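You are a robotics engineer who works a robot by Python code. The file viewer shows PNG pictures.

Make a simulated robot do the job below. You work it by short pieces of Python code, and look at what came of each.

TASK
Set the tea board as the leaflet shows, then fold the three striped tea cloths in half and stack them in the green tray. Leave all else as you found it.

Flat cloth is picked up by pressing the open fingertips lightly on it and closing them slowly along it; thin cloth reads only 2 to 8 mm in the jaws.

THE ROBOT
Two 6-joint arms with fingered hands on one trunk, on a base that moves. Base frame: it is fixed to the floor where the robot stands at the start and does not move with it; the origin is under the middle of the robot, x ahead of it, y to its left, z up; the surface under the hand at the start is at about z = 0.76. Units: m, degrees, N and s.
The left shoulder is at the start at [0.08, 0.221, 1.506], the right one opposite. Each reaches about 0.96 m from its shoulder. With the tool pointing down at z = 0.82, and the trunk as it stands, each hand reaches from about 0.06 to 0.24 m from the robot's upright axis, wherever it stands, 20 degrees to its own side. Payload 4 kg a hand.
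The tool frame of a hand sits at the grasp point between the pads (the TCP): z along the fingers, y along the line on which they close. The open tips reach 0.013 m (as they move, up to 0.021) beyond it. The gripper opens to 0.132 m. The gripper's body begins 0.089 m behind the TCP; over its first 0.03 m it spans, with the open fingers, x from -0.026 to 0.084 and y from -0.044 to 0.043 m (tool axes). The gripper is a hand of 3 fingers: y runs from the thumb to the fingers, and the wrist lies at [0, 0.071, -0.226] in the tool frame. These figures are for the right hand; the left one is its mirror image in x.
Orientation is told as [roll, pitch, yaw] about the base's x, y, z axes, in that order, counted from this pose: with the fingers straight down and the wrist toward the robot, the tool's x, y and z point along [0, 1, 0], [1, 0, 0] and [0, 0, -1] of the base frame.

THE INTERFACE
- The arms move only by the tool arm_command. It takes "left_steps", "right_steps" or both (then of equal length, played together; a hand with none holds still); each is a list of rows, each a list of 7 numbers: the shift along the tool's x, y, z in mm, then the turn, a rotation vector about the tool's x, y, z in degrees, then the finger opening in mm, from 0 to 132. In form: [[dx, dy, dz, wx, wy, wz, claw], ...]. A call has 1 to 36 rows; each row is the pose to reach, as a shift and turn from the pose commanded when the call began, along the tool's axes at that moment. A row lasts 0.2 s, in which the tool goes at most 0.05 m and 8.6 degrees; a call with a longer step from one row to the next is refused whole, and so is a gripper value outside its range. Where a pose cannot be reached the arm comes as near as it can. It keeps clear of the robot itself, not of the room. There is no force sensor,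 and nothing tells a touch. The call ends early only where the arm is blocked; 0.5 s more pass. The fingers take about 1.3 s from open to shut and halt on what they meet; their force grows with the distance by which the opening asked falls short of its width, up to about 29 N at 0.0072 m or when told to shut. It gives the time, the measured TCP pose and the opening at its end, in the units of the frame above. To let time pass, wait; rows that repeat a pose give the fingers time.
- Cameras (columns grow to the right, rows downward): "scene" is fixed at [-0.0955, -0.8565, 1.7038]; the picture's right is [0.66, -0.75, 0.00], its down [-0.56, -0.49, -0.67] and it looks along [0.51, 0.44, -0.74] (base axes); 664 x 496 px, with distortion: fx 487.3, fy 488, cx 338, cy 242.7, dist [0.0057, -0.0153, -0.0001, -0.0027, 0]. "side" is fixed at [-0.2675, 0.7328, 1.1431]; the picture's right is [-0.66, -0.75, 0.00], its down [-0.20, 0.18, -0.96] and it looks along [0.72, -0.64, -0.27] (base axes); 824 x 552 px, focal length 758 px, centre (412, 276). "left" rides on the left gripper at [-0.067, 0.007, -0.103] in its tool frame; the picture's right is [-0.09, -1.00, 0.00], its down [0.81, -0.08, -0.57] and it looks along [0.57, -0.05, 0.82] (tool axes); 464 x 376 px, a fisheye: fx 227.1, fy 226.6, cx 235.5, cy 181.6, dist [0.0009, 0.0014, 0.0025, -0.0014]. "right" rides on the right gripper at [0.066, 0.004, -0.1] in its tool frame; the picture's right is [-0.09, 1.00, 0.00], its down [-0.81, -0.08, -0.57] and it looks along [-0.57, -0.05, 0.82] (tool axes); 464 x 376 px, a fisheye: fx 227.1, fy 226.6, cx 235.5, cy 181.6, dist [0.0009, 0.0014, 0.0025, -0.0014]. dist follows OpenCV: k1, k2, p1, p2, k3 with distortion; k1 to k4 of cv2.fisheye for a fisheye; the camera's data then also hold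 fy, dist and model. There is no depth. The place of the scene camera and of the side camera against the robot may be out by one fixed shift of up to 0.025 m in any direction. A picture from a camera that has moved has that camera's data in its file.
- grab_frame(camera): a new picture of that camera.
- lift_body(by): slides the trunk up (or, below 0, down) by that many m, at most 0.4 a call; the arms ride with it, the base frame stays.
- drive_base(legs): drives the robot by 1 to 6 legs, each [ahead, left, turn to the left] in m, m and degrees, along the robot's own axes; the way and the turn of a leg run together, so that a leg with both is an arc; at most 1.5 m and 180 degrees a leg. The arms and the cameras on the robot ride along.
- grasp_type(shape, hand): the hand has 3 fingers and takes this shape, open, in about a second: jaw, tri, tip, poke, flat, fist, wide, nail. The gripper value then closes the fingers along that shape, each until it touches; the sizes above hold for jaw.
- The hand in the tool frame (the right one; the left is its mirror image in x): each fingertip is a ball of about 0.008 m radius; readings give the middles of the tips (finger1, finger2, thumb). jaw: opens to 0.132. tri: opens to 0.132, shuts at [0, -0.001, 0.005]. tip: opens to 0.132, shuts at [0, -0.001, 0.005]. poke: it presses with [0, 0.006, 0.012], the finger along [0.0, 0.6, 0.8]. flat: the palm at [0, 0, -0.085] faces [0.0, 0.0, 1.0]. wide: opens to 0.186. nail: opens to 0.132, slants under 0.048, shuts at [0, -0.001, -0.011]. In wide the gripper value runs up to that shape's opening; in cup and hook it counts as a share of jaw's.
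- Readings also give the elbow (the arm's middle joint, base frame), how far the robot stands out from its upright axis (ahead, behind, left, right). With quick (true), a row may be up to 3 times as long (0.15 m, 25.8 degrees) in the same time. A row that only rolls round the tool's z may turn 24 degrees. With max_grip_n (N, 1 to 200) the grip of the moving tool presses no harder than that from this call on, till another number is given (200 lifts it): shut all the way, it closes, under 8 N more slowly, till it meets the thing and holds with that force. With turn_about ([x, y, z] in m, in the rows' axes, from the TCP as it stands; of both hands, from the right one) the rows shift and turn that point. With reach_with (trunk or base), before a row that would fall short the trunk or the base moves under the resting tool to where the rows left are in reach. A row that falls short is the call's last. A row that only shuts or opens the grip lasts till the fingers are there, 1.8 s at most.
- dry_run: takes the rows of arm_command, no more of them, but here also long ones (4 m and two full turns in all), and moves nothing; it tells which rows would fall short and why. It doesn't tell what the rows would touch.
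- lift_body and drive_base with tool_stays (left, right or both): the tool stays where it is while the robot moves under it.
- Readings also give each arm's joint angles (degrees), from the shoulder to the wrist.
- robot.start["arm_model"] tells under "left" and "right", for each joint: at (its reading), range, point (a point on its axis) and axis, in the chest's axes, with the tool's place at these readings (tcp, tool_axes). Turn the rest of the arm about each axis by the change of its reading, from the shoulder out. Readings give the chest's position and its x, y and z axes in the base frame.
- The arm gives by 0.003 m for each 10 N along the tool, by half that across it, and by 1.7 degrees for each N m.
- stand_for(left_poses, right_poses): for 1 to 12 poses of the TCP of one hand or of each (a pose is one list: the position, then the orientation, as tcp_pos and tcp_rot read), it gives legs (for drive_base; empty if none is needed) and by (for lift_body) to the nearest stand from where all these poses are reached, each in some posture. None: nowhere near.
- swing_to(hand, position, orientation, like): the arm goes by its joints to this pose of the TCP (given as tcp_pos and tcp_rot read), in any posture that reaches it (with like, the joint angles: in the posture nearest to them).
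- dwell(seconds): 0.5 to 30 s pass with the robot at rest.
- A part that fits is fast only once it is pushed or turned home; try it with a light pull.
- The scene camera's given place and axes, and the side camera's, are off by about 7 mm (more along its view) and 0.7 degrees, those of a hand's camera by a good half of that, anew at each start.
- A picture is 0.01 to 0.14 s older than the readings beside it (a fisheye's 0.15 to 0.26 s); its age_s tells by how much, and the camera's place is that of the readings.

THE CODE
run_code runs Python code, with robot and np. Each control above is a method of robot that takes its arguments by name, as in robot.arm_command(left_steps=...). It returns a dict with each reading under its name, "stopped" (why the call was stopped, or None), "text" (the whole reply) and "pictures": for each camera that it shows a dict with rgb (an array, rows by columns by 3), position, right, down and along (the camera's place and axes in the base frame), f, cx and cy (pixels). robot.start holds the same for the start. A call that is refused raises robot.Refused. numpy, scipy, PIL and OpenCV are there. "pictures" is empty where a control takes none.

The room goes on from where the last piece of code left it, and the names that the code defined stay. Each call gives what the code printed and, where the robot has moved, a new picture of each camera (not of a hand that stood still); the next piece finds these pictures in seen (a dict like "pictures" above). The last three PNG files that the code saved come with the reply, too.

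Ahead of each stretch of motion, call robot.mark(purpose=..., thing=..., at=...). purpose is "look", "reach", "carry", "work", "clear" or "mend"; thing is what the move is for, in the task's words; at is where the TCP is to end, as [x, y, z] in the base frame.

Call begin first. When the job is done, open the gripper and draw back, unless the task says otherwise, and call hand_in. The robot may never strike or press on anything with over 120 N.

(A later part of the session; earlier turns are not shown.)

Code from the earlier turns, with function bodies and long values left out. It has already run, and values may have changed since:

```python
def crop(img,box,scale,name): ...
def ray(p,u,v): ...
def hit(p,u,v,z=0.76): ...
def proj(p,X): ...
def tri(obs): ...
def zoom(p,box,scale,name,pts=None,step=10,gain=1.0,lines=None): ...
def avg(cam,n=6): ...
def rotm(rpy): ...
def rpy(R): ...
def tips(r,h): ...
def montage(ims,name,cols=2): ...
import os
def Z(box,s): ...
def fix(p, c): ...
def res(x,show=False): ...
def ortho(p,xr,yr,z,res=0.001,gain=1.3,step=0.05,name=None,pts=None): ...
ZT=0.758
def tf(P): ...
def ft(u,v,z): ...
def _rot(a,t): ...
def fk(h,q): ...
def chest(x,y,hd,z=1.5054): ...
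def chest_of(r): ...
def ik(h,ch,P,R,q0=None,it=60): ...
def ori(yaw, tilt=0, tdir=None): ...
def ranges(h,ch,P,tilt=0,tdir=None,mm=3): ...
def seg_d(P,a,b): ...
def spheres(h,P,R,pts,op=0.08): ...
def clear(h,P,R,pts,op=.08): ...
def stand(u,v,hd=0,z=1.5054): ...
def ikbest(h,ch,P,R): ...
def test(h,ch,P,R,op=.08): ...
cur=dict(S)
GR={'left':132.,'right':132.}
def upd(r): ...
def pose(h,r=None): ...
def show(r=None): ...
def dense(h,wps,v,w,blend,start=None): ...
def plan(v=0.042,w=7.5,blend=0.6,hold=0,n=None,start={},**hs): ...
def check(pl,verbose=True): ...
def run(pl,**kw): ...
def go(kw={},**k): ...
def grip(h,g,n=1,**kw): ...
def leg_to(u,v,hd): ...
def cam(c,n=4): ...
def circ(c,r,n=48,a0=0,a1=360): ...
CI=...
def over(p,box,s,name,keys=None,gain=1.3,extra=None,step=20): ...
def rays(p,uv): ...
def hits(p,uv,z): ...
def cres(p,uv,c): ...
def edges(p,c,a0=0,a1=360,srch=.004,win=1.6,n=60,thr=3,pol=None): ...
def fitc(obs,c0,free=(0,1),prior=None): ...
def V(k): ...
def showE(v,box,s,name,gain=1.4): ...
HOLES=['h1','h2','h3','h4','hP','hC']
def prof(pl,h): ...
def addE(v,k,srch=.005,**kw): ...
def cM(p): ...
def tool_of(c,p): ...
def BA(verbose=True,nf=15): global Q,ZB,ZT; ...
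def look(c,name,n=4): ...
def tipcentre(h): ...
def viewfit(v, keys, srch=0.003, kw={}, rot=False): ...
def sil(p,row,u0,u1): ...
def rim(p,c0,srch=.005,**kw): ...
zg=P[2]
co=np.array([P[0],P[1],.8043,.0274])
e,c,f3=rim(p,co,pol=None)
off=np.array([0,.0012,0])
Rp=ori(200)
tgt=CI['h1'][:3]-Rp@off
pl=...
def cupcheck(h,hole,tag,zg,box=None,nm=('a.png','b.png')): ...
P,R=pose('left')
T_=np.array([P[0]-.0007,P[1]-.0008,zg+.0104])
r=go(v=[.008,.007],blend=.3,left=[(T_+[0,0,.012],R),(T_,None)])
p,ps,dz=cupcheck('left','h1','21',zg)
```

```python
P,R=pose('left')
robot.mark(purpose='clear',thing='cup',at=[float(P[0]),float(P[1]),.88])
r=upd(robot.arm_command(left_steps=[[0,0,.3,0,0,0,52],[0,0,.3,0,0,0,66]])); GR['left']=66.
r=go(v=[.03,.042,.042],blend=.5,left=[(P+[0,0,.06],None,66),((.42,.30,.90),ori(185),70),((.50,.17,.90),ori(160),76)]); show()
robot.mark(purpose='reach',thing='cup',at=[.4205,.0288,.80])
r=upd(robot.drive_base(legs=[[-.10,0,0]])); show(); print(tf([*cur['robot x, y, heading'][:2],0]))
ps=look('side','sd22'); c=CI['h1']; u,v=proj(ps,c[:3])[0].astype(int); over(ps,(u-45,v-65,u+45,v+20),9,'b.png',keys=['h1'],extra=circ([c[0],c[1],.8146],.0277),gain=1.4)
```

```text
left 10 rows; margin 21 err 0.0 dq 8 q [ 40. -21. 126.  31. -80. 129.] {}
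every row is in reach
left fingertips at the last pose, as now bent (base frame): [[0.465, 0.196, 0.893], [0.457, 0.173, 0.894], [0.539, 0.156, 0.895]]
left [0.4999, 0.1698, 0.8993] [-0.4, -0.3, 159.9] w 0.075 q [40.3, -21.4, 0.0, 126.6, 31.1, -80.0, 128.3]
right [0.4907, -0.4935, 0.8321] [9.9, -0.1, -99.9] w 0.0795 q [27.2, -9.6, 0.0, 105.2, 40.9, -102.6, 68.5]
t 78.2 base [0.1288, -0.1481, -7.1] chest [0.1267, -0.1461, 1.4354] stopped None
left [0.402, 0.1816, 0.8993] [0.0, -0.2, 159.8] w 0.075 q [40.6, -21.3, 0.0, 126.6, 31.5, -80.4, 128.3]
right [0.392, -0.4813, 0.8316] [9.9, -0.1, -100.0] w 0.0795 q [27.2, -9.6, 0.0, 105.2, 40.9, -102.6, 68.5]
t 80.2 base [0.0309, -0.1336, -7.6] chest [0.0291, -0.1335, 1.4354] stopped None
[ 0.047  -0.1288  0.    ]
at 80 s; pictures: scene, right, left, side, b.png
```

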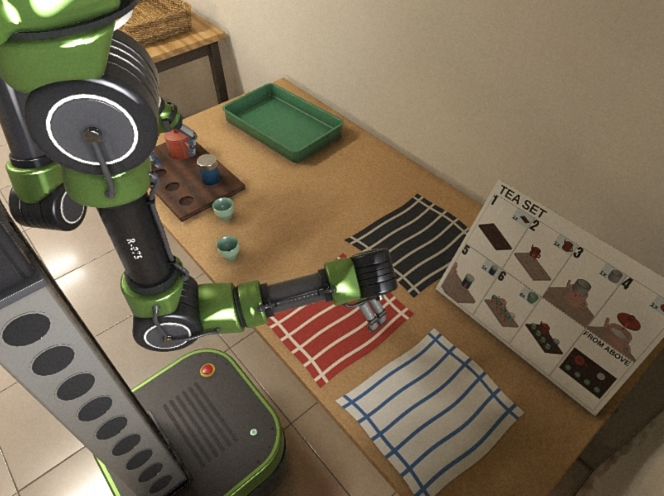

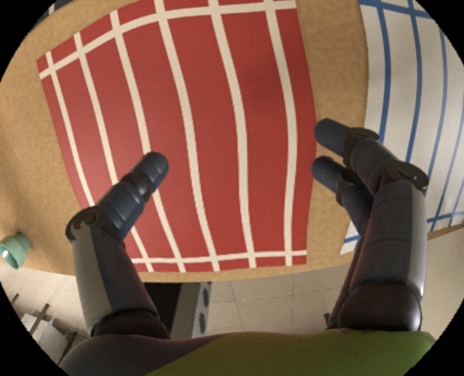

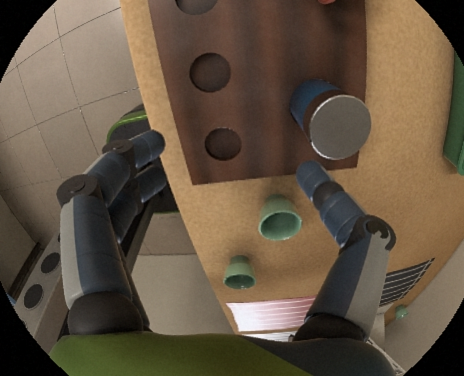

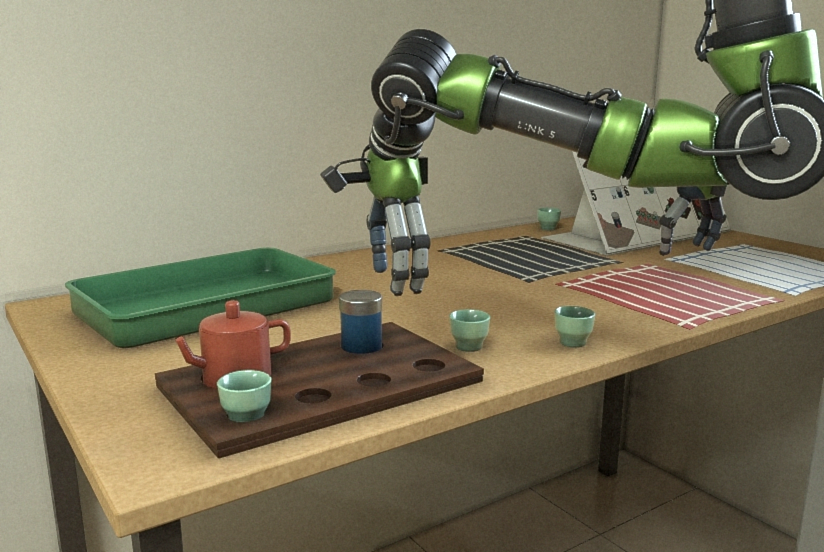

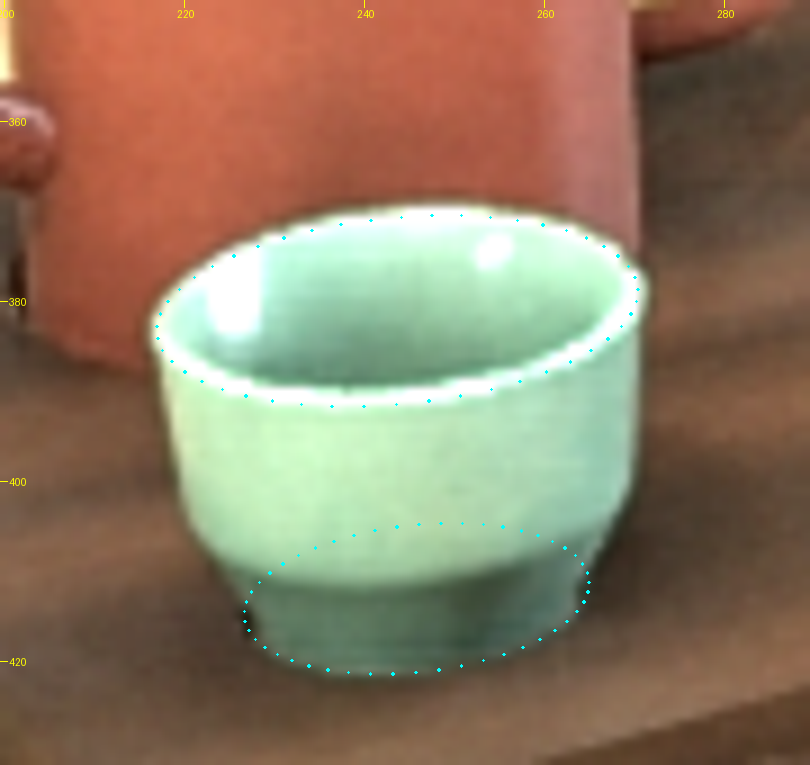

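```python
p=look('left','l22'); q=viewfit('l22',['h3','h4'])
ca=np.array([.4208,.0285,.7995]); Rk=ori(135)
r=go(v=[.042,.025],blend=.5,left=[(ca+[-.002,.012,.06],Rk,78),(ca,Rk,78)]); show()
p=look('left','l23'); e,c,f3=rim(p,np.array([*ca[:2],.805,.0262])); P,R=pose('left'); print(c,f3,R.T@(c[:3]-P)*1000)
assert np.linalg.norm(c[:2]-P[:2])<.004
r=grip('left',0,max_grip_n=8); print(r['left_gripper_width'],r['left_fingertips'],tipcentre('left'))
P,R=pose('left'); zg=P[2]
off=np.array([0.0003,.0012,0]); Rp=ori(168); tgt=CI['h2'][:3]-Rp@off; tgt[2]=zg+(ZB-ZT)+.012
robot.mark(purpose='carry',thing='cup',at=[float(tgt[0]),float(tgt[1]),float(zg+.011)])
pl=plan(v=[.03,.042,.042,.02],blend=.5,left=[(P+[-.012,.008,.055],None),((.385,.16,.875),ori(152)),(tgt+[-.002,-.015,.032],Rp),(tgt,Rp)]); ok=check(pl); prof(pl,'left')
```

```text
l22 cam in tool [-64.9   7.4 -99. ]
   h3 [1.5 0.9] 0.21 60
   h4 [1.4 1.6] 0.28 60
  view shift [-1.5 -0.9  0.5] [-0.01  0.04 -0.02]
left 8 rows; margin 21 err 0.0 dq 8 q [  8. -22. 110.  32. -62. 125.] {}
left hand would fall short: row 3, 4, 5, 6, 7, 8 (row 3: the arm would meet the robot's body; short by 0.007 m and 1.0 degrees; another posture of the arm reaches the last pose; with reach_with the robot looks for a place from which the rows are in reach)
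left fingertips at the last pose, as now bent (base frame): [[0.396, 0.069, 0.794], [0.379, 0.053, 0.795], [0.453, -0.004, 0.796]]
Traceback (most recent call last):
  File "code54", line 4, in <module>
    r=go(v=[.042,.025],blend=.5,left=[(ca+[-.002,.012,.06],Rk,78),(ca,Rk,78)]); show()
  File "code16", line 61, in go
    if not check(pl): raise RuntimeError('not in reach')
                      ^^^^^^^^^^^^^^^^^^^^^^^^^^^^^^^^^^
RuntimeError: not in reach
at 80 s; pictures: scene, side
```

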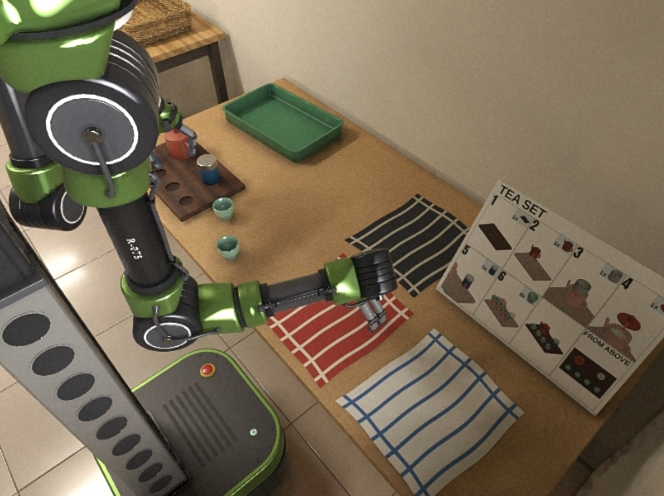

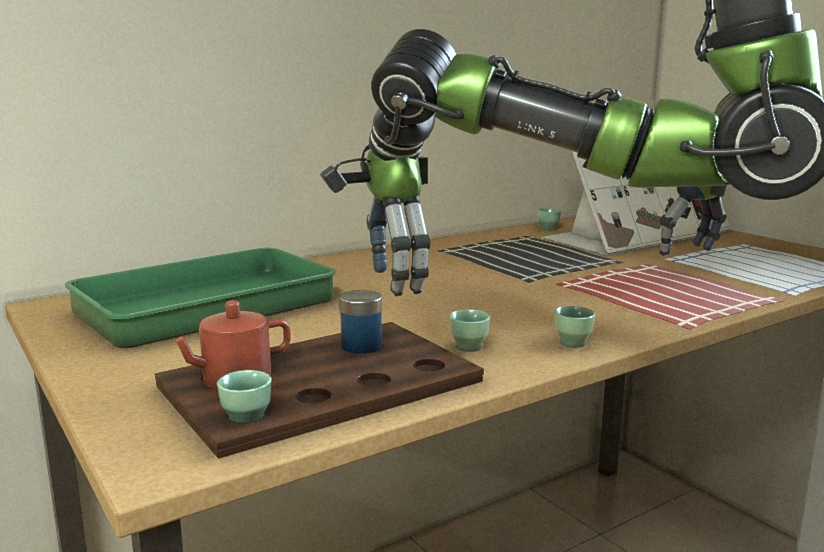

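```python
for yw in (120,105):
    Rk=ori(yw)
    pl=plan(v=[.042,.042,.025],blend=.5,left=[((.445,.11,.888),ori(140),78),(ca+[.006,.008,.055],Rk,78),(ca,Rk,78)]); print(yw,check(pl))
prof(pl,'left')
```

```text
left 10 rows; margin 21 err 0.0 dq 6 q [ 11. -19. 108.  37. -73. 110.] {}
every row is in reach
left fingertips at the last pose, as now bent (base frame): [[0.408, 0.074, 0.794], [0.386, 0.063, 0.795], [0.443, -0.012, 0.796]]
120 True
left 12 rows; margin 21 err 0.0 dq 6 q [ 12. -17. 106.  40. -83.  98.] {}
every row is in reach
left fingertips at the last pose, as now bent (base frame): [[0.42, 0.076, 0.794], [0.396, 0.071, 0.795], [0.432, -0.016, 0.796]]
105 True
left [0.3814 0.2235 0.8983] [ 39. -21. 126.  31. -80. 128.] 0.0 el [0.05 0.03 1.07] wr [0.31 0.24 1.12]
left [0.3949 0.2062 0.8953] [ 35. -20. 124.  32. -81. 127.] 0.0 el [0.05 0.04 1.07] wr [0.33 0.23 1.12]
left [0.4133 0.1823 0.8912] [ 29. -18. 123.  33. -81. 126.] 0.0 el [0.05 0.05 1.07] wr [0.35 0.21 1.12]
left [0.4255 0.1611 0.8862] [ 25. -17. 121.  34. -82. 123.] 0.0 el [0.06 0.06 1.07] wr [0.37 0.2  1.11]
left [0.426  0.1446 0.8796] [ 23. -17. 120.  36. -84. 118.] 0.0 el [0.06 0.06 1.07] wr [0.37 0.19 1.11]
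left [0.4241 0.1291 0.8727] [ 20. -17. 118.  37. -86. 114.] 0.0 el [0.06 0.07 1.07] wr [0.38 0.18 1.1 ]
left [0.4222 0.1136 0.8658] [ 18. -16. 117.  38. -88. 109.] 0.0 el [0.06 0.07 1.07] wr [0.38 0.17 1.09]
left [0.4204 0.0984 0.8584] [ 16. -16. 116.  39. -90. 105.] 0.0 el [0.06 0.07 1.07] wr [0.39 0.16 1.08]
left [0.4184 0.0878 0.8446] [ 14. -16. 113.  39. -90. 102.] 0.0 el [0.06 0.07 1.07] wr [0.39 0.15 1.07]
left [0.4163 0.0832 0.8222] [ 13. -16. 110.  40. -86. 100.] 0.0 el [0.05 0.07 1.07] wr [0.39 0.15 1.05]
left [0.4147 0.0805 0.8052] [ 12. -17. 107.  40. -84.  98.] 0.0 el [0.05 0.08 1.07] wr [0.39 0.15 1.03]
left [0.4142 0.0796 0.7995] [ 12. -17. 106.  40. -83.  98.] 0.0 el [0.05 0.08 1.07] wr [0.39 0.15 1.03]
at 80 s; pictures: scene, side
```

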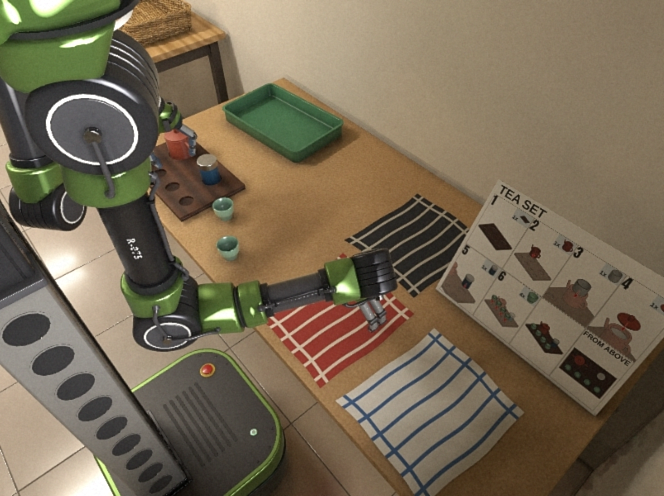

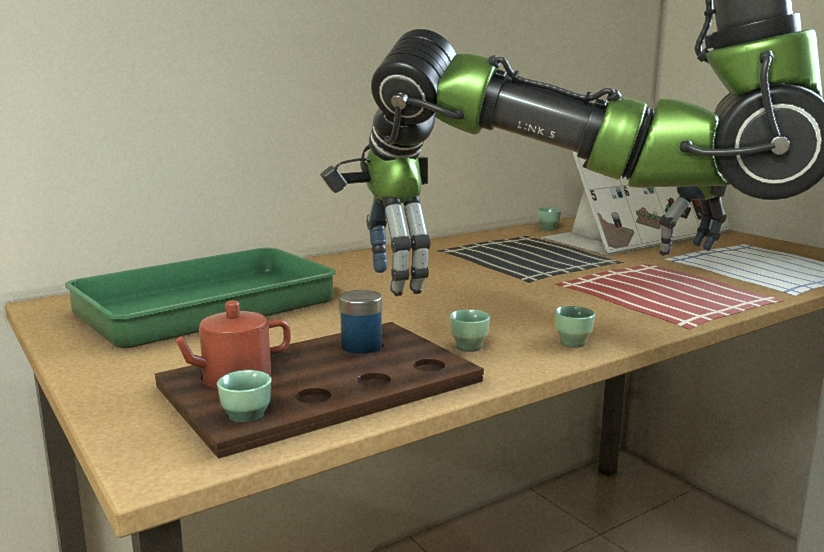

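```python
Rk=ori(115); ca=np.array([.4215,.029,.7995])
r=go(v=[.042,.042,.025],blend=.5,left=[((.445,.11,.888),ori(140),78),(ca+[.006,.008,.055],Rk,78),(ca,Rk,78)]); show()
p=look('left','l23'); e,c,f3=rim(p,np.array([*ca[:2],.805,.0262])); P,R=pose('left'); print(c,f3,R.T@(c[:3]-P)*1000)
assert np.linalg.norm(c[:2]-P[:2])<.004
r=grip('left',0,max_grip_n=8); print(r['left_gripper_width'],r['left_fingertips'],tipcentre('left'))
P,R=pose('left'); zg=P[2]
off=np.array([0.0003,.0012,0]); Rp=ori(168); tgt=CI['h2'][:3]-Rp@off+[.0007,.0004,0]; tgt[2]=zg+(ZB-ZT)+.012
robot.mark(purpose='carry',thing='cup',at=[float(tgt[0]),float(tgt[1]),float(zg+.011)])
r=go(v=[.03,.042,.042,.042,.02],blend=.5,left=[(P+[.003,.008,.06],None),((.432,.11,.90),ori(130)),((.405,.20,.90),ori(152)),(tgt+[-.001,-.010,.032],Rp),(tgt,Rp)]); show(); print(tipcentre('left'))
p,ps,dz=cupcheck('left','h2','24',zg)
```

```text
left 11 rows; margin 21 err 0.0 dq 5 q [ 12. -18. 107.  38. -76. 106.] {}
every row is in reach
left fingertips at the last pose, as now bent (base frame): [[0.412, 0.076, 0.794], [0.39, 0.066, 0.795], [0.44, -0.013, 0.796]]
left [0.4205, 0.0289, 0.8002] [0.0, 0.2, 115.2] w 0.0774 q [11.5, -19.0, 0.0, 108.2, 38.4, -75.9, 105.9]
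right [0.3912, -0.4813, 0.832] [9.9, -0.1, -100.0] w 0.0795 q [27.2, -9.6, 0.0, 105.2, 40.9, -102.6, 68.5]
t 83.2 base [0.0308, -0.1336, -7.6] chest [0.0277, -0.1335, 1.4354] stopped None
l23 cam in tool [-64.1   7.9 -98.9]
[0.41859139 0.02994875 0.805      0.0262    ] (array([0.41861231, 0.02995952, 0.805     , 0.0261682 ]), np.float64(0.52), 54) [ 1.28043149  1.74481779 -4.80611983]
0.0474 [[-0.0119, 0.0315, 0.0054], [0.0117, 0.0316, 0.0055], [-0.0002, -0.0318, 0.0046]] (array([2.95605498e-05, 9.73710244e-04]), np.float64(0.03277451420221039))
left 14 rows; margin 24 err 0.0 dq 6 q [ 58. -10. 106.  36. -77. 115.] {}
every row is in reach
left fingertips at the last pose, as now bent (base frame): [[0.372, 0.322, 0.826], [0.367, 0.298, 0.826], [0.432, 0.296, 0.827]]
left [0.401, 0.3035, 0.8317] [0.0, 0.1, 167.8] w 0.0477 q [58.5, -10.6, 0.0, 106.5, 36.2, -77.9, 114.7]
right [0.3913, -0.4809, 0.8321] [9.9, -0.1, -100.0] w 0.0795 q [27.2, -9.6, 0.0, 105.2, 40.9, -102.6, 68.5]
t 88.3 base [0.0308, -0.1336, -7.6] chest [0.0278, -0.1329, 1.4354] stopped None
(array([2.95605498e-05, 9.73710244e-04]), np.float64(0.03277451420221039))
l24 cam in tool [-65.3   7.2 -99.1]
at 88 s; pictures: scene, left, side, a.png, b.png
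```

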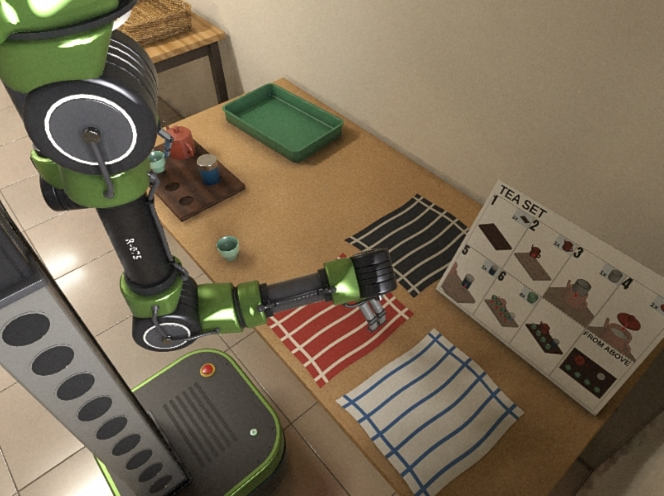

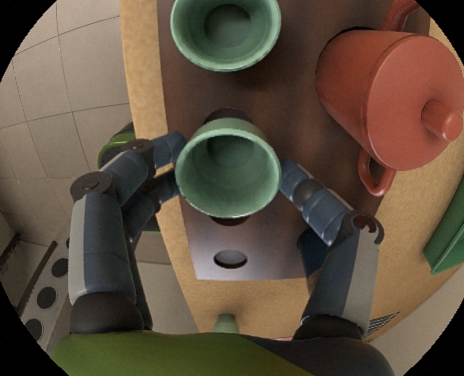

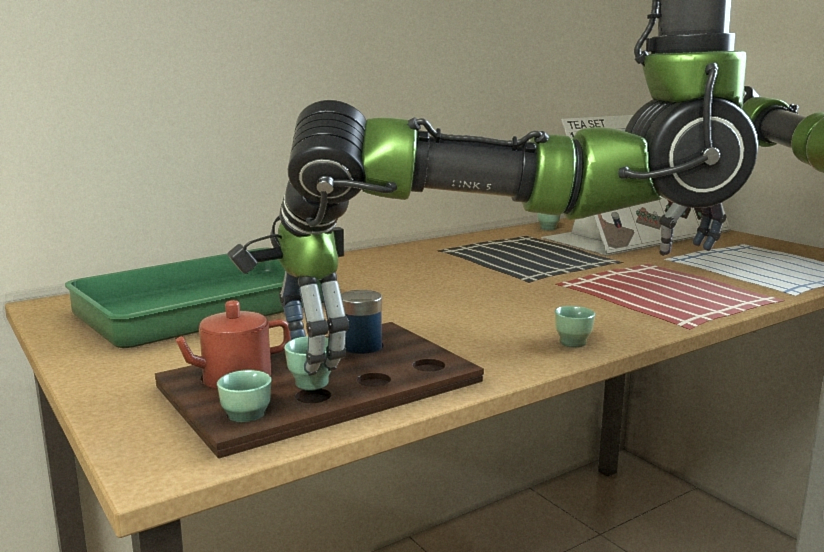

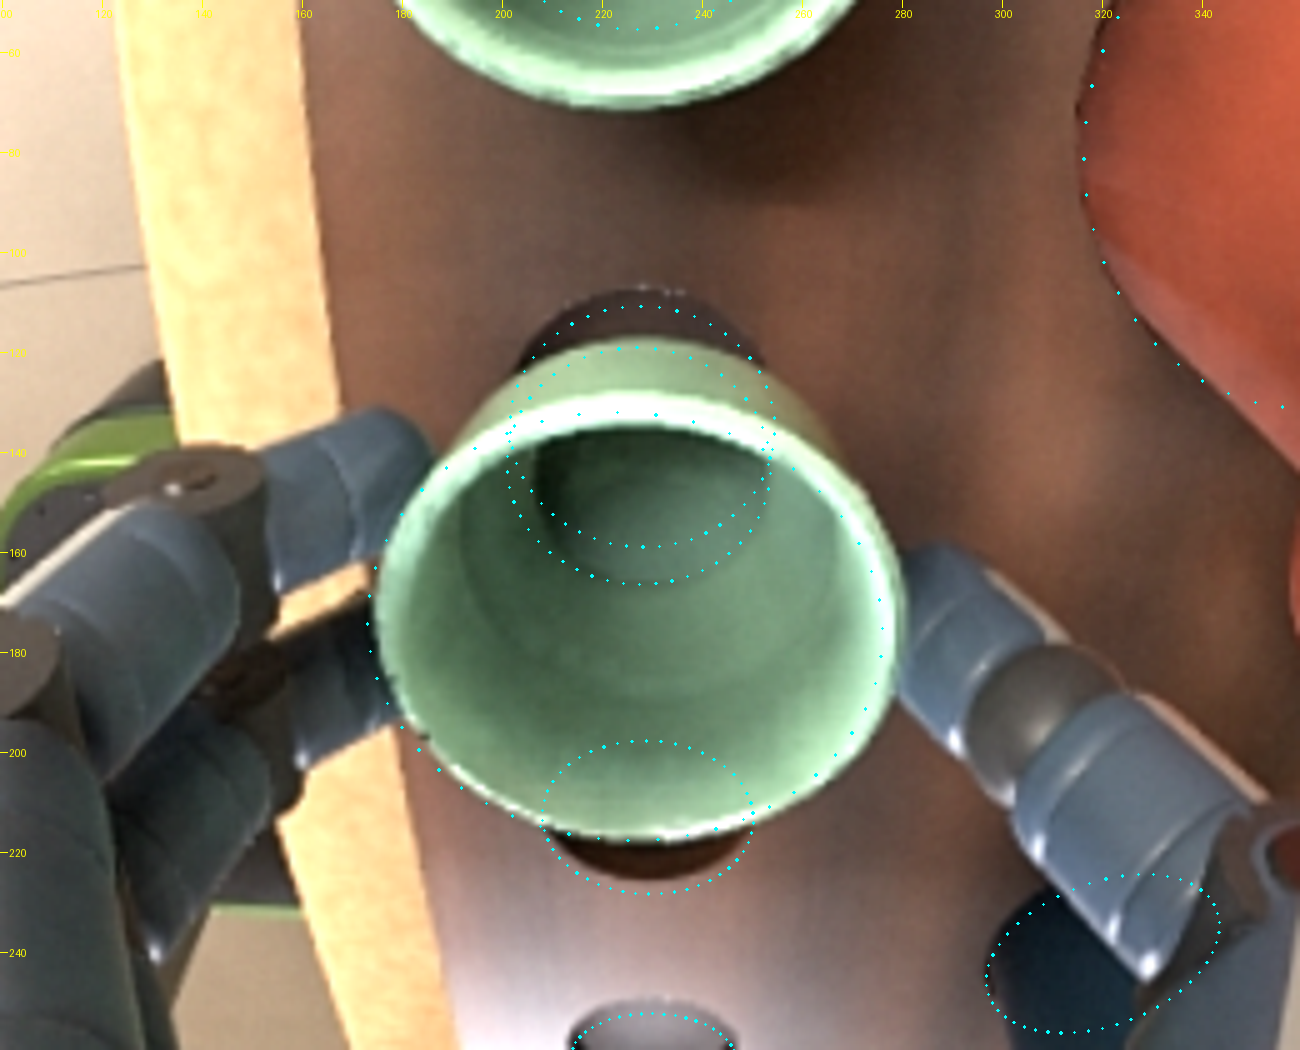

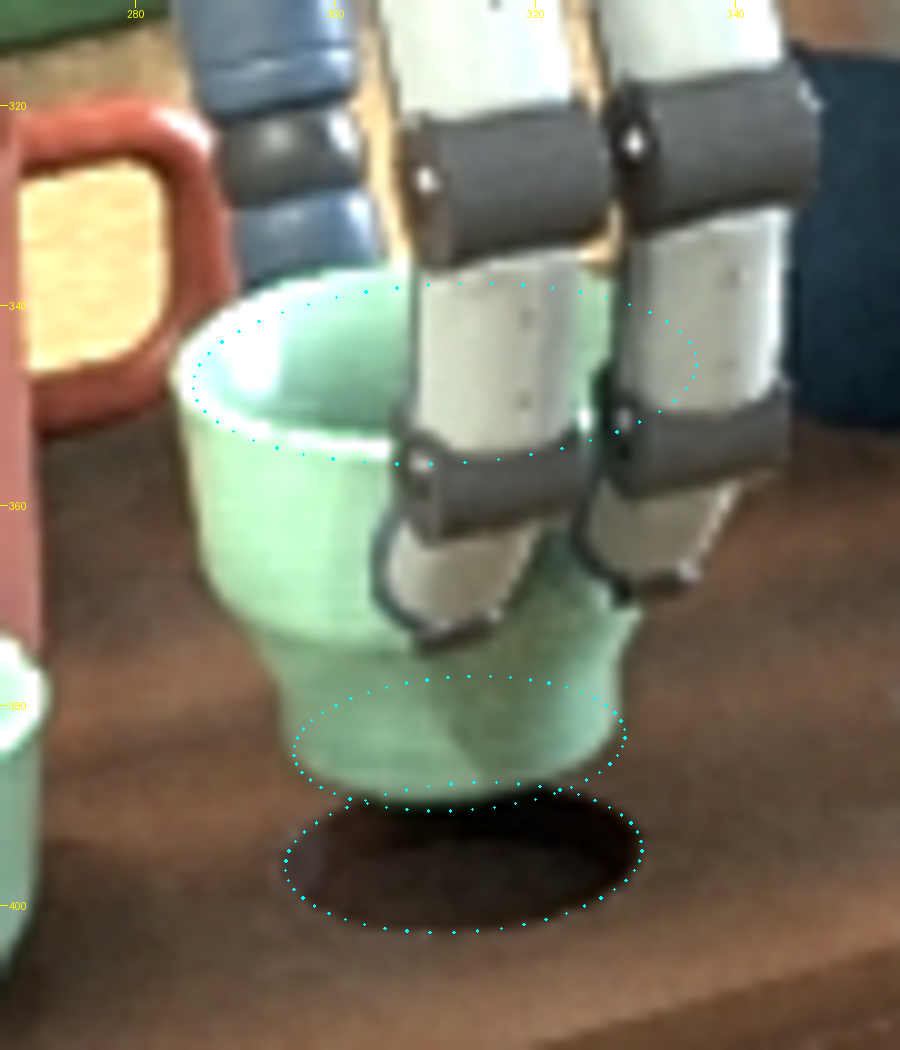

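```python
P,R=pose('left'); T_=np.array([P[0]-.0012,P[1]-.0003,zg+.0104])
r=go(v=[.008,.007],blend=.3,left=[(T_+[0,0,.012],R),(T_,None)]); show(); print(tipcentre('left'))
p,ps,dz=cupcheck('left','h2','25',zg); os.remove('a.png')
```

```text
left 5 rows; margin 38 err 0.0 dq 1 q [ 58. -10. 102.  36. -75. 113.] {}
every row is in reach
left fingertips at the last pose, as now bent (base frame): [[0.371, 0.321, 0.805], [0.366, 0.298, 0.805], [0.431, 0.296, 0.806]]
left [0.3997, 0.3034, 0.8099] [0.0, 0.2, 167.8] w 0.0477 q [58.7, -10.6, 0.0, 102.9, 36.7, -75.1, 112.3]
right [0.3912, -0.481, 0.8321] [9.9, -0.1, -100.0] w 0.0795 q [27.2, -9.6, 0.0, 105.2, 40.9, -102.6, 68.5]
t 89.6 base [0.0308, -0.1336, -7.6] chest [0.0278, -0.133, 1.4354] stopped None
(array([2.95605498e-05, 9.73710244e-04]), np.float64(0.03277451420221039))
l25 cam in tool [-65.3   7.  -99.1]
at 90 s; pictures: scene, left, side, b.png
```

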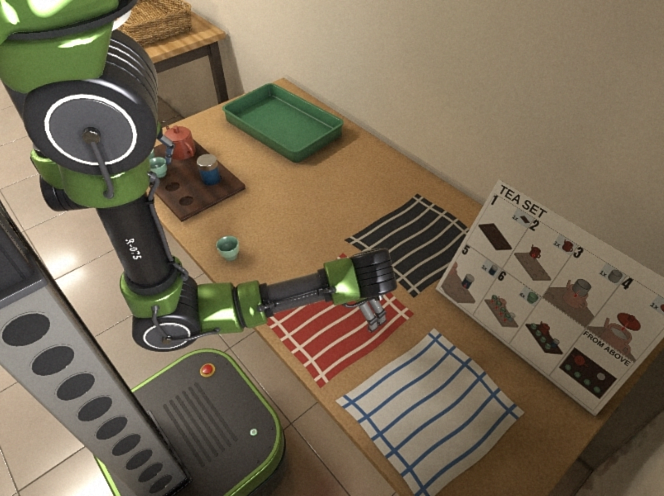

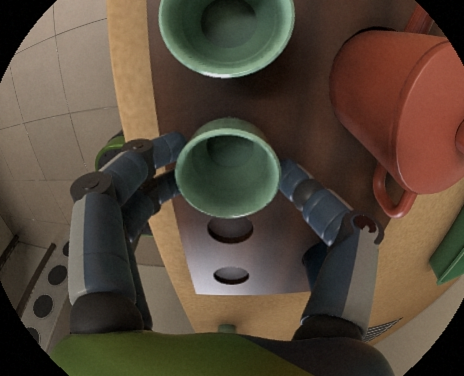

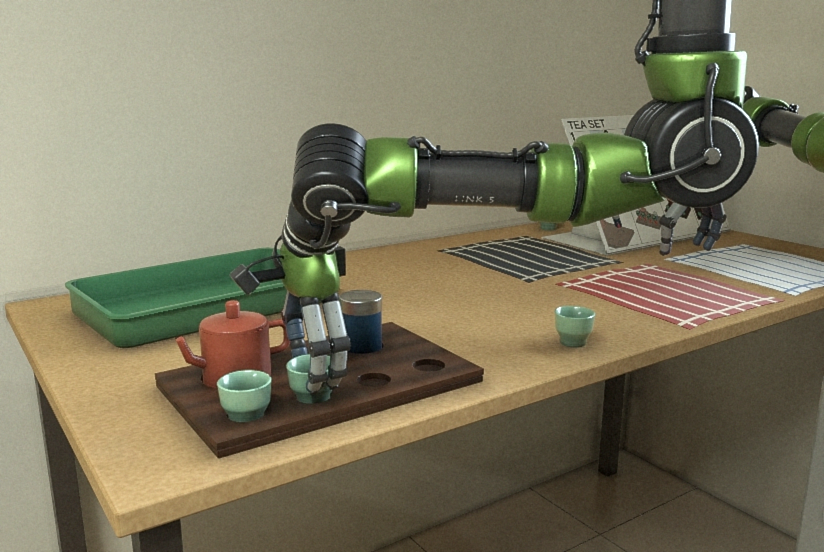

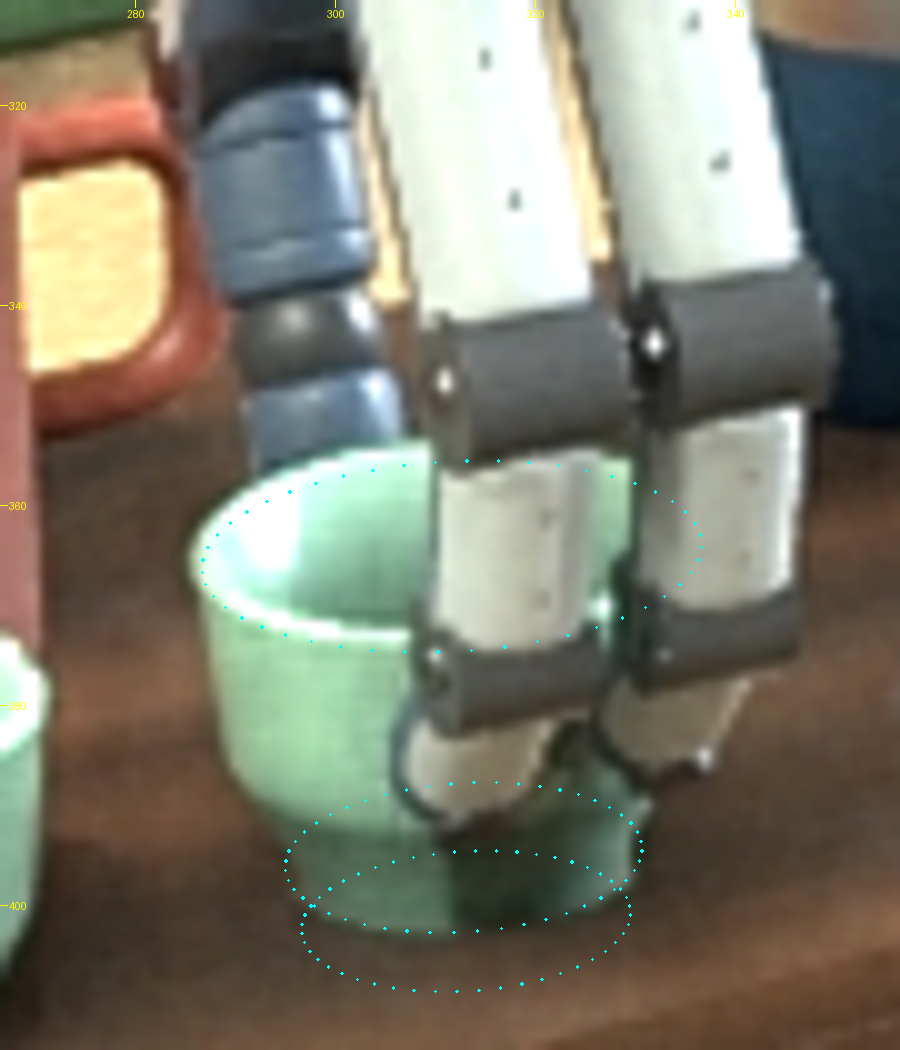

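```python
P,R=pose('left')
robot.mark(purpose='clear',thing='cup',at=[float(P[0]),float(P[1]),.87])
r=upd(robot.arm_command(left_steps=[[0,0,.3,0,0,0,52],[0,0,.3,0,0,0,66]])); GR['left']=66.
cb=np.array([.3362,-.0945,.7995]); Rk=ori(100)
robot.mark(purpose='reach',thing='cup',at=cb.tolist())
r=go(v=[.03,.042,.042,.042,.025],blend=.5,left=[(P+[0,0,.055],None,66),((.408,.20,.885),ori(150),70),((.425,.08,.885),ori(122),76),(cb+[.008,.01,.058],Rk,78),(cb,Rk,78)]); show()
p=look('left','l26'); e,c,f3=rim(p,np.array([*cb[:2],.805,.0262])); P,R=pose('left'); print(c,f3,R.T@(c[:3]-P)*1000)
assert np.linalg.norm(c[:2]-P[:2])<.004
r=grip('left',0,max_grip_n=8); print(r['left_gripper_width'],r['left_fingertips'],tipcentre('left'))
P,R=pose('left'); zg=P[2]
off=np.array([0.0003,.0012,0]); Rp=ori(160); tgt=CI['h3'][:3]-Rp@off+[.0005,.0004,0]; tgt[2]=zg+(ZB-ZT)+.012
robot.mark(purpose='carry',thing='cup',at=[float(tgt[0]),float(tgt[1]),float(zg+.011)])
r=go(v=[.03,.042,.042,.042,.02],blend=.5,left=[(P+[.012,.012,.045],None),((.415,.05,.868),ori(116)),((.405,.15,.87),ori(138)),(tgt+[.001,-.008,.028],Rp),(tgt,Rp)]); show(); print(tipcentre('left'))
p,ps,dz=cupcheck('left','h3','27',zg)
```

```text
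left 17 rows; margin 24 err 0.0 dq 9 q [-20. -25. 112.  35. -65. 119.] {}
every row is in reach
left fingertips at the last pose, as now bent (base frame): [[0.34, -0.053, 0.792], [0.317, -0.058, 0.793], [0.343, -0.137, 0.794]]
left [0.3356, -0.0948, 0.798] [0.2, -0.3, 100.0] w 0.0762 q [-20.8, -25.1, 0.0, 112.1, 33.9, -64.3, 119.5]
right [0.391, -0.4813, 0.8321] [9.9, -0.1, -100.0] w 0.0795 q [27.2, -9.6, 0.0, 105.2, 40.9, -102.6, 68.5]
t 94.7 base [0.0308, -0.1336, -7.6] chest [0.0273, -0.1335, 1.4354] stopped None
l26 cam in tool [-63.1   7.9 -98.2]
[ 0.33469874 -0.09263904  0.805       0.0262    ] (array([ 0.3349071 , -0.09255561,  0.805     ,  0.02597656]), np.float64(0.33), 48) [ 0.5367121   2.32124858 -6.9861109 ]
0.0468 [[-0.0122, 0.0325, 0.0049], [0.0121, 0.0316, 0.0045], [0.0002, -0.0308, 0.0045]] (array([-0.00117052,  0.00179606]), np.float64(0.03262485926966257))
left 15 rows; margin 27 err 0.0 dq 9 q [ 50. -19. 113.  36. -76. 114.] {}
every row is in reach
left fingertips at the last pose, as now bent (base frame): [[0.362, 0.246, 0.823], [0.355, 0.223, 0.823], [0.418, 0.213, 0.824]]
left [0.3892, 0.2237, 0.8285] [0.1, -0.2, 160.1] w 0.0468 q [49.9, -19.3, 0.0, 113.3, 35.9, -76.0, 114.3]
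right [0.3912, -0.4812, 0.8321] [9.9, -0.1, -100.0] w 0.0795 q [27.2, -9.6, 0.0, 105.2, 40.9, -102.6, 68.5]
t 100.0 base [0.0308, -0.1336, -7.6] chest [0.0276, -0.1333, 1.4354] stopped None
(array([-0.00117052,  0.00179606]), np.float64(0.03262485926966257))
l27 cam in tool [-65.2   7.2 -99.1]
at 100 s; pictures: scene, left, side, a.png, b.png
```

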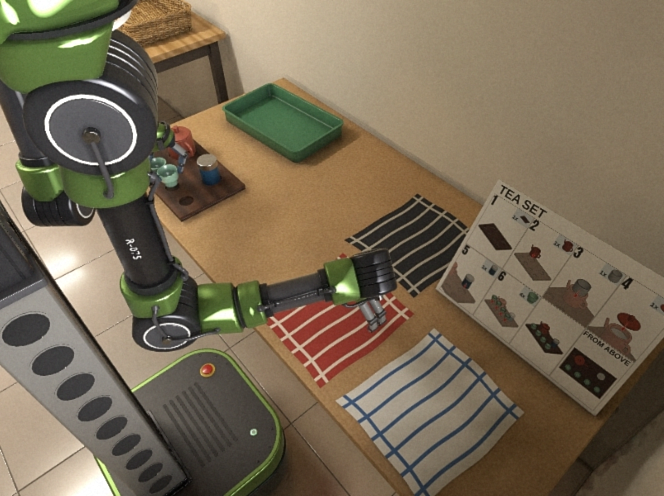

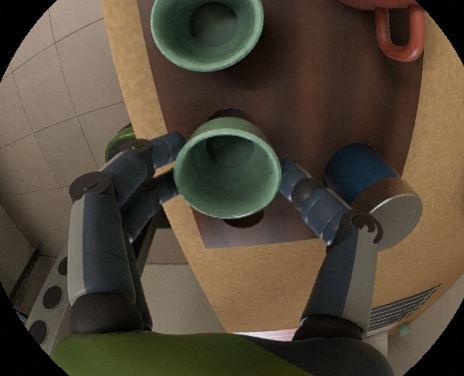

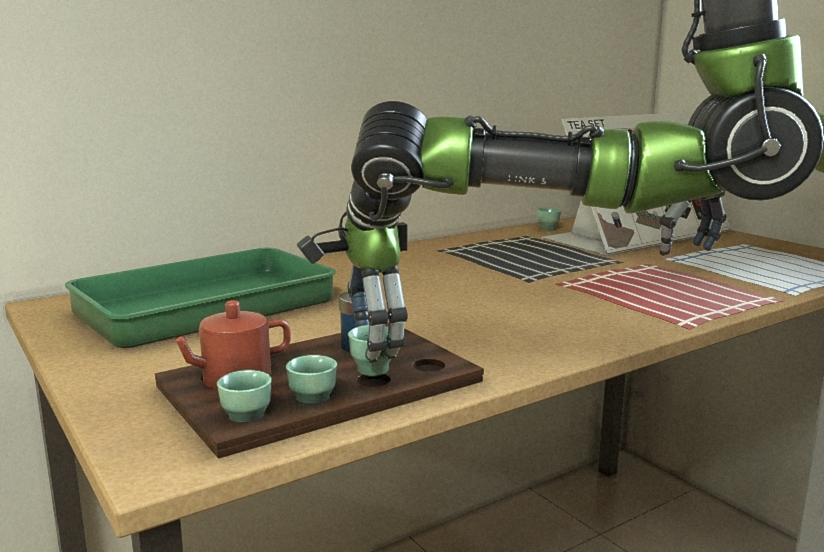

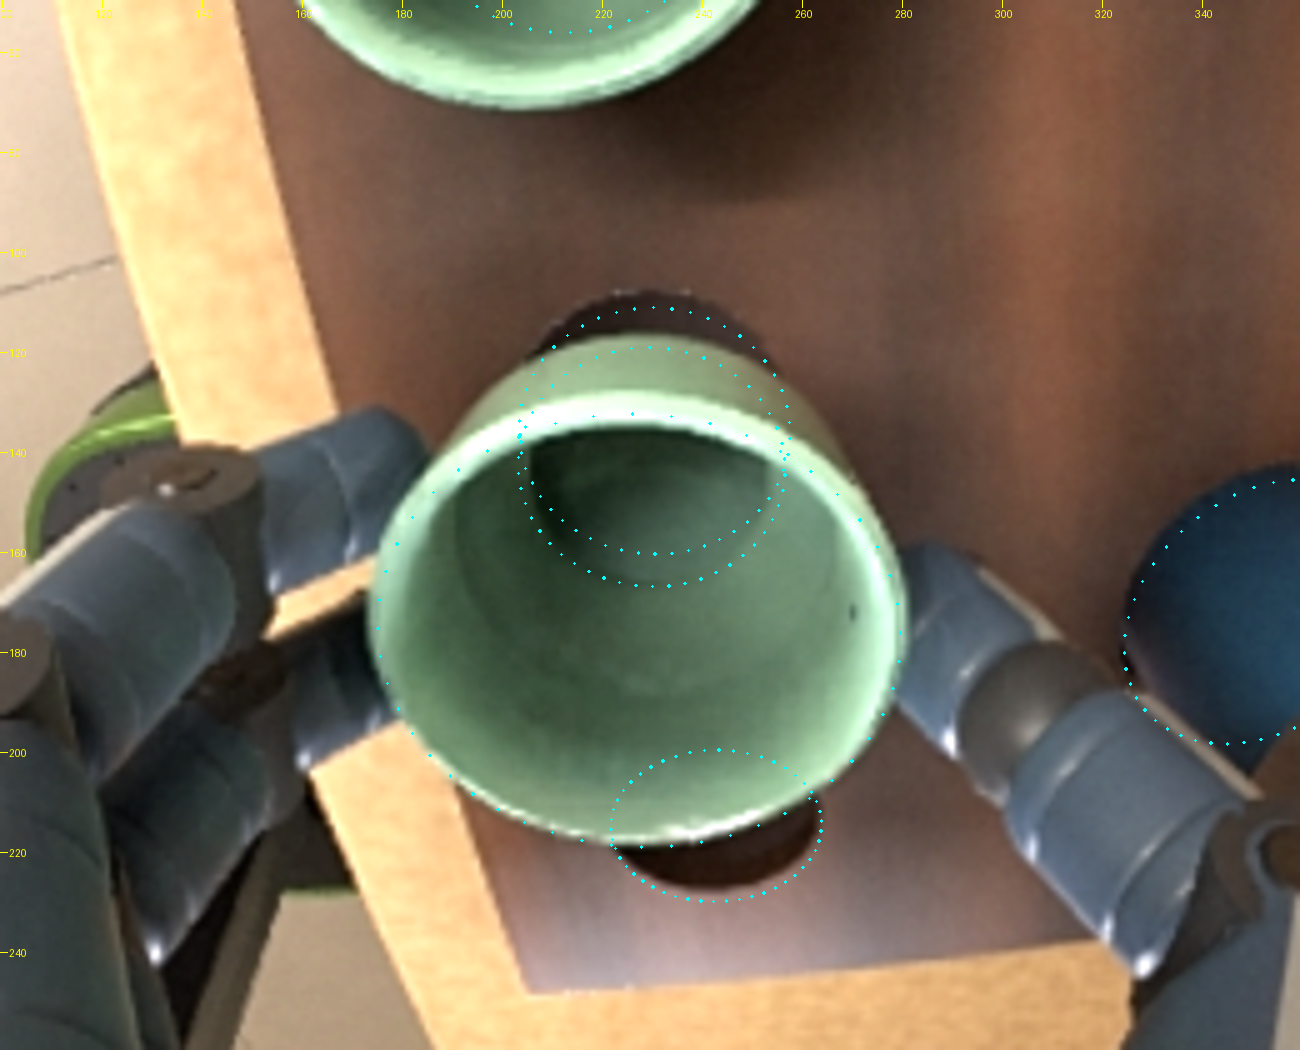

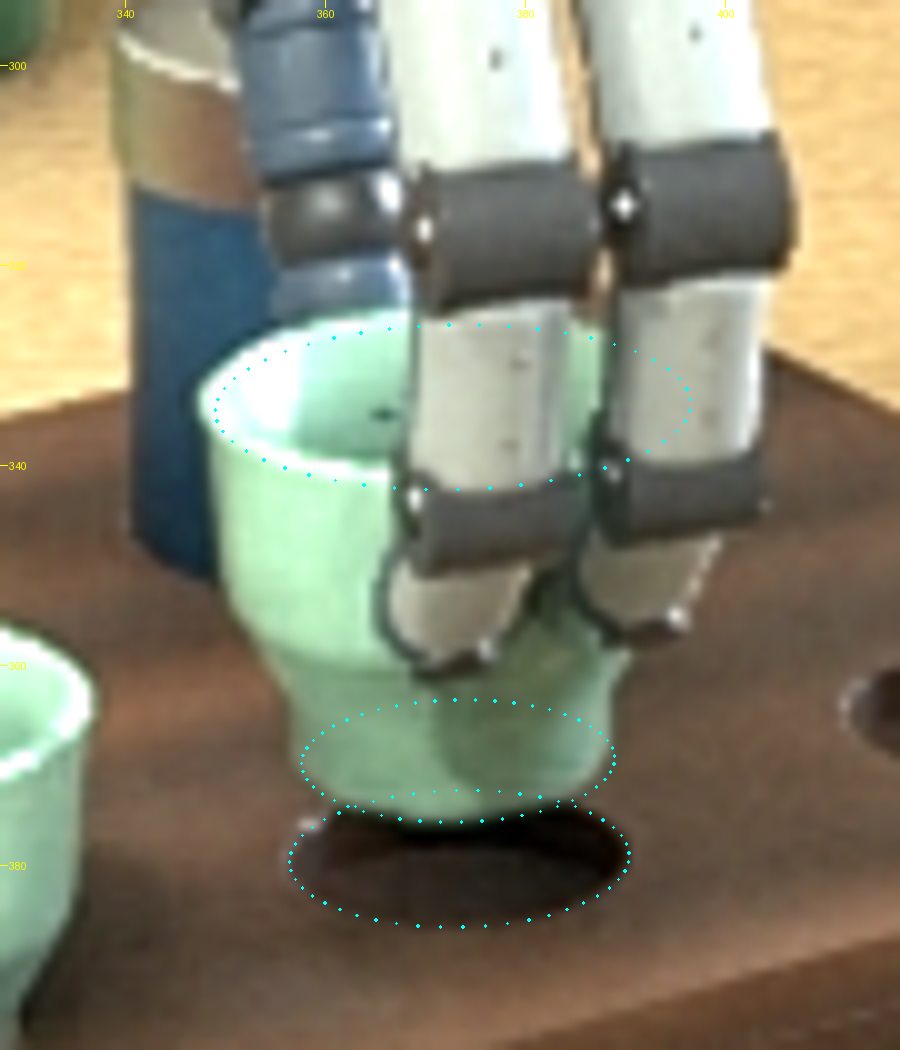

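```python
P,R=pose('left'); T_=np.array([P[0]-.0003,P[1]-.0005,zg+.0104])
r=go(v=[.008,.007],blend=.3,left=[(T_+[0,0,.012],R),(T_,None)]); show(); print(tipcentre('left'))
p,ps,dz=cupcheck('left','h3','28',zg); os.remove('a.png')
# cup D from the left views l18/l15 and the side
p18=V('l18'); zoom(p18,(400,240,464,320),12,'a.png',proj(p18,np.vstack([circ([.845,-.672,.8045],.0277),circ([.845,-.672,ZT],.0185)])),gain=2)
over(ps,(520,190,600,245),14,'c.png',keys=[],extra=np.vstack([circ([.845,-.672,.8045],.0277),circ([.845,-.672,ZT+.001],.0185)]),gain=1.8,step=10)
```

```text
left 5 rows; margin 35 err 0.0 dq 1 q [ 49. -19. 109.  36. -73. 113.] {}
every row is in reach
left fingertips at the last pose, as now bent (base frame): [[0.362, 0.245, 0.803], [0.355, 0.222, 0.803], [0.418, 0.212, 0.804]]
left [0.3893, 0.2227, 0.8091] [0.1, -0.2, 160.1] w 0.0468 q [49.7, -19.2, 0.0, 110.0, 36.4, -73.2, 112.5]
right [0.3912, -0.4811, 0.8321] [9.9, -0.1, -100.0] w 0.0795 q [27.2, -9.6, 0.0, 105.2, 40.9, -102.6, 68.5]
t 101.3 base [0.0308, -0.1336, -7.6] chest [0.0277, -0.1332, 1.4354] stopped None
(array([-0.00117052,  0.00179606]), np.float64(0.03262485926966257))
l28 cam in tool [-65.3   7.3 -99.2]
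at 101 s; pictures: scene, left, side, b.png, a.png, c.png
```

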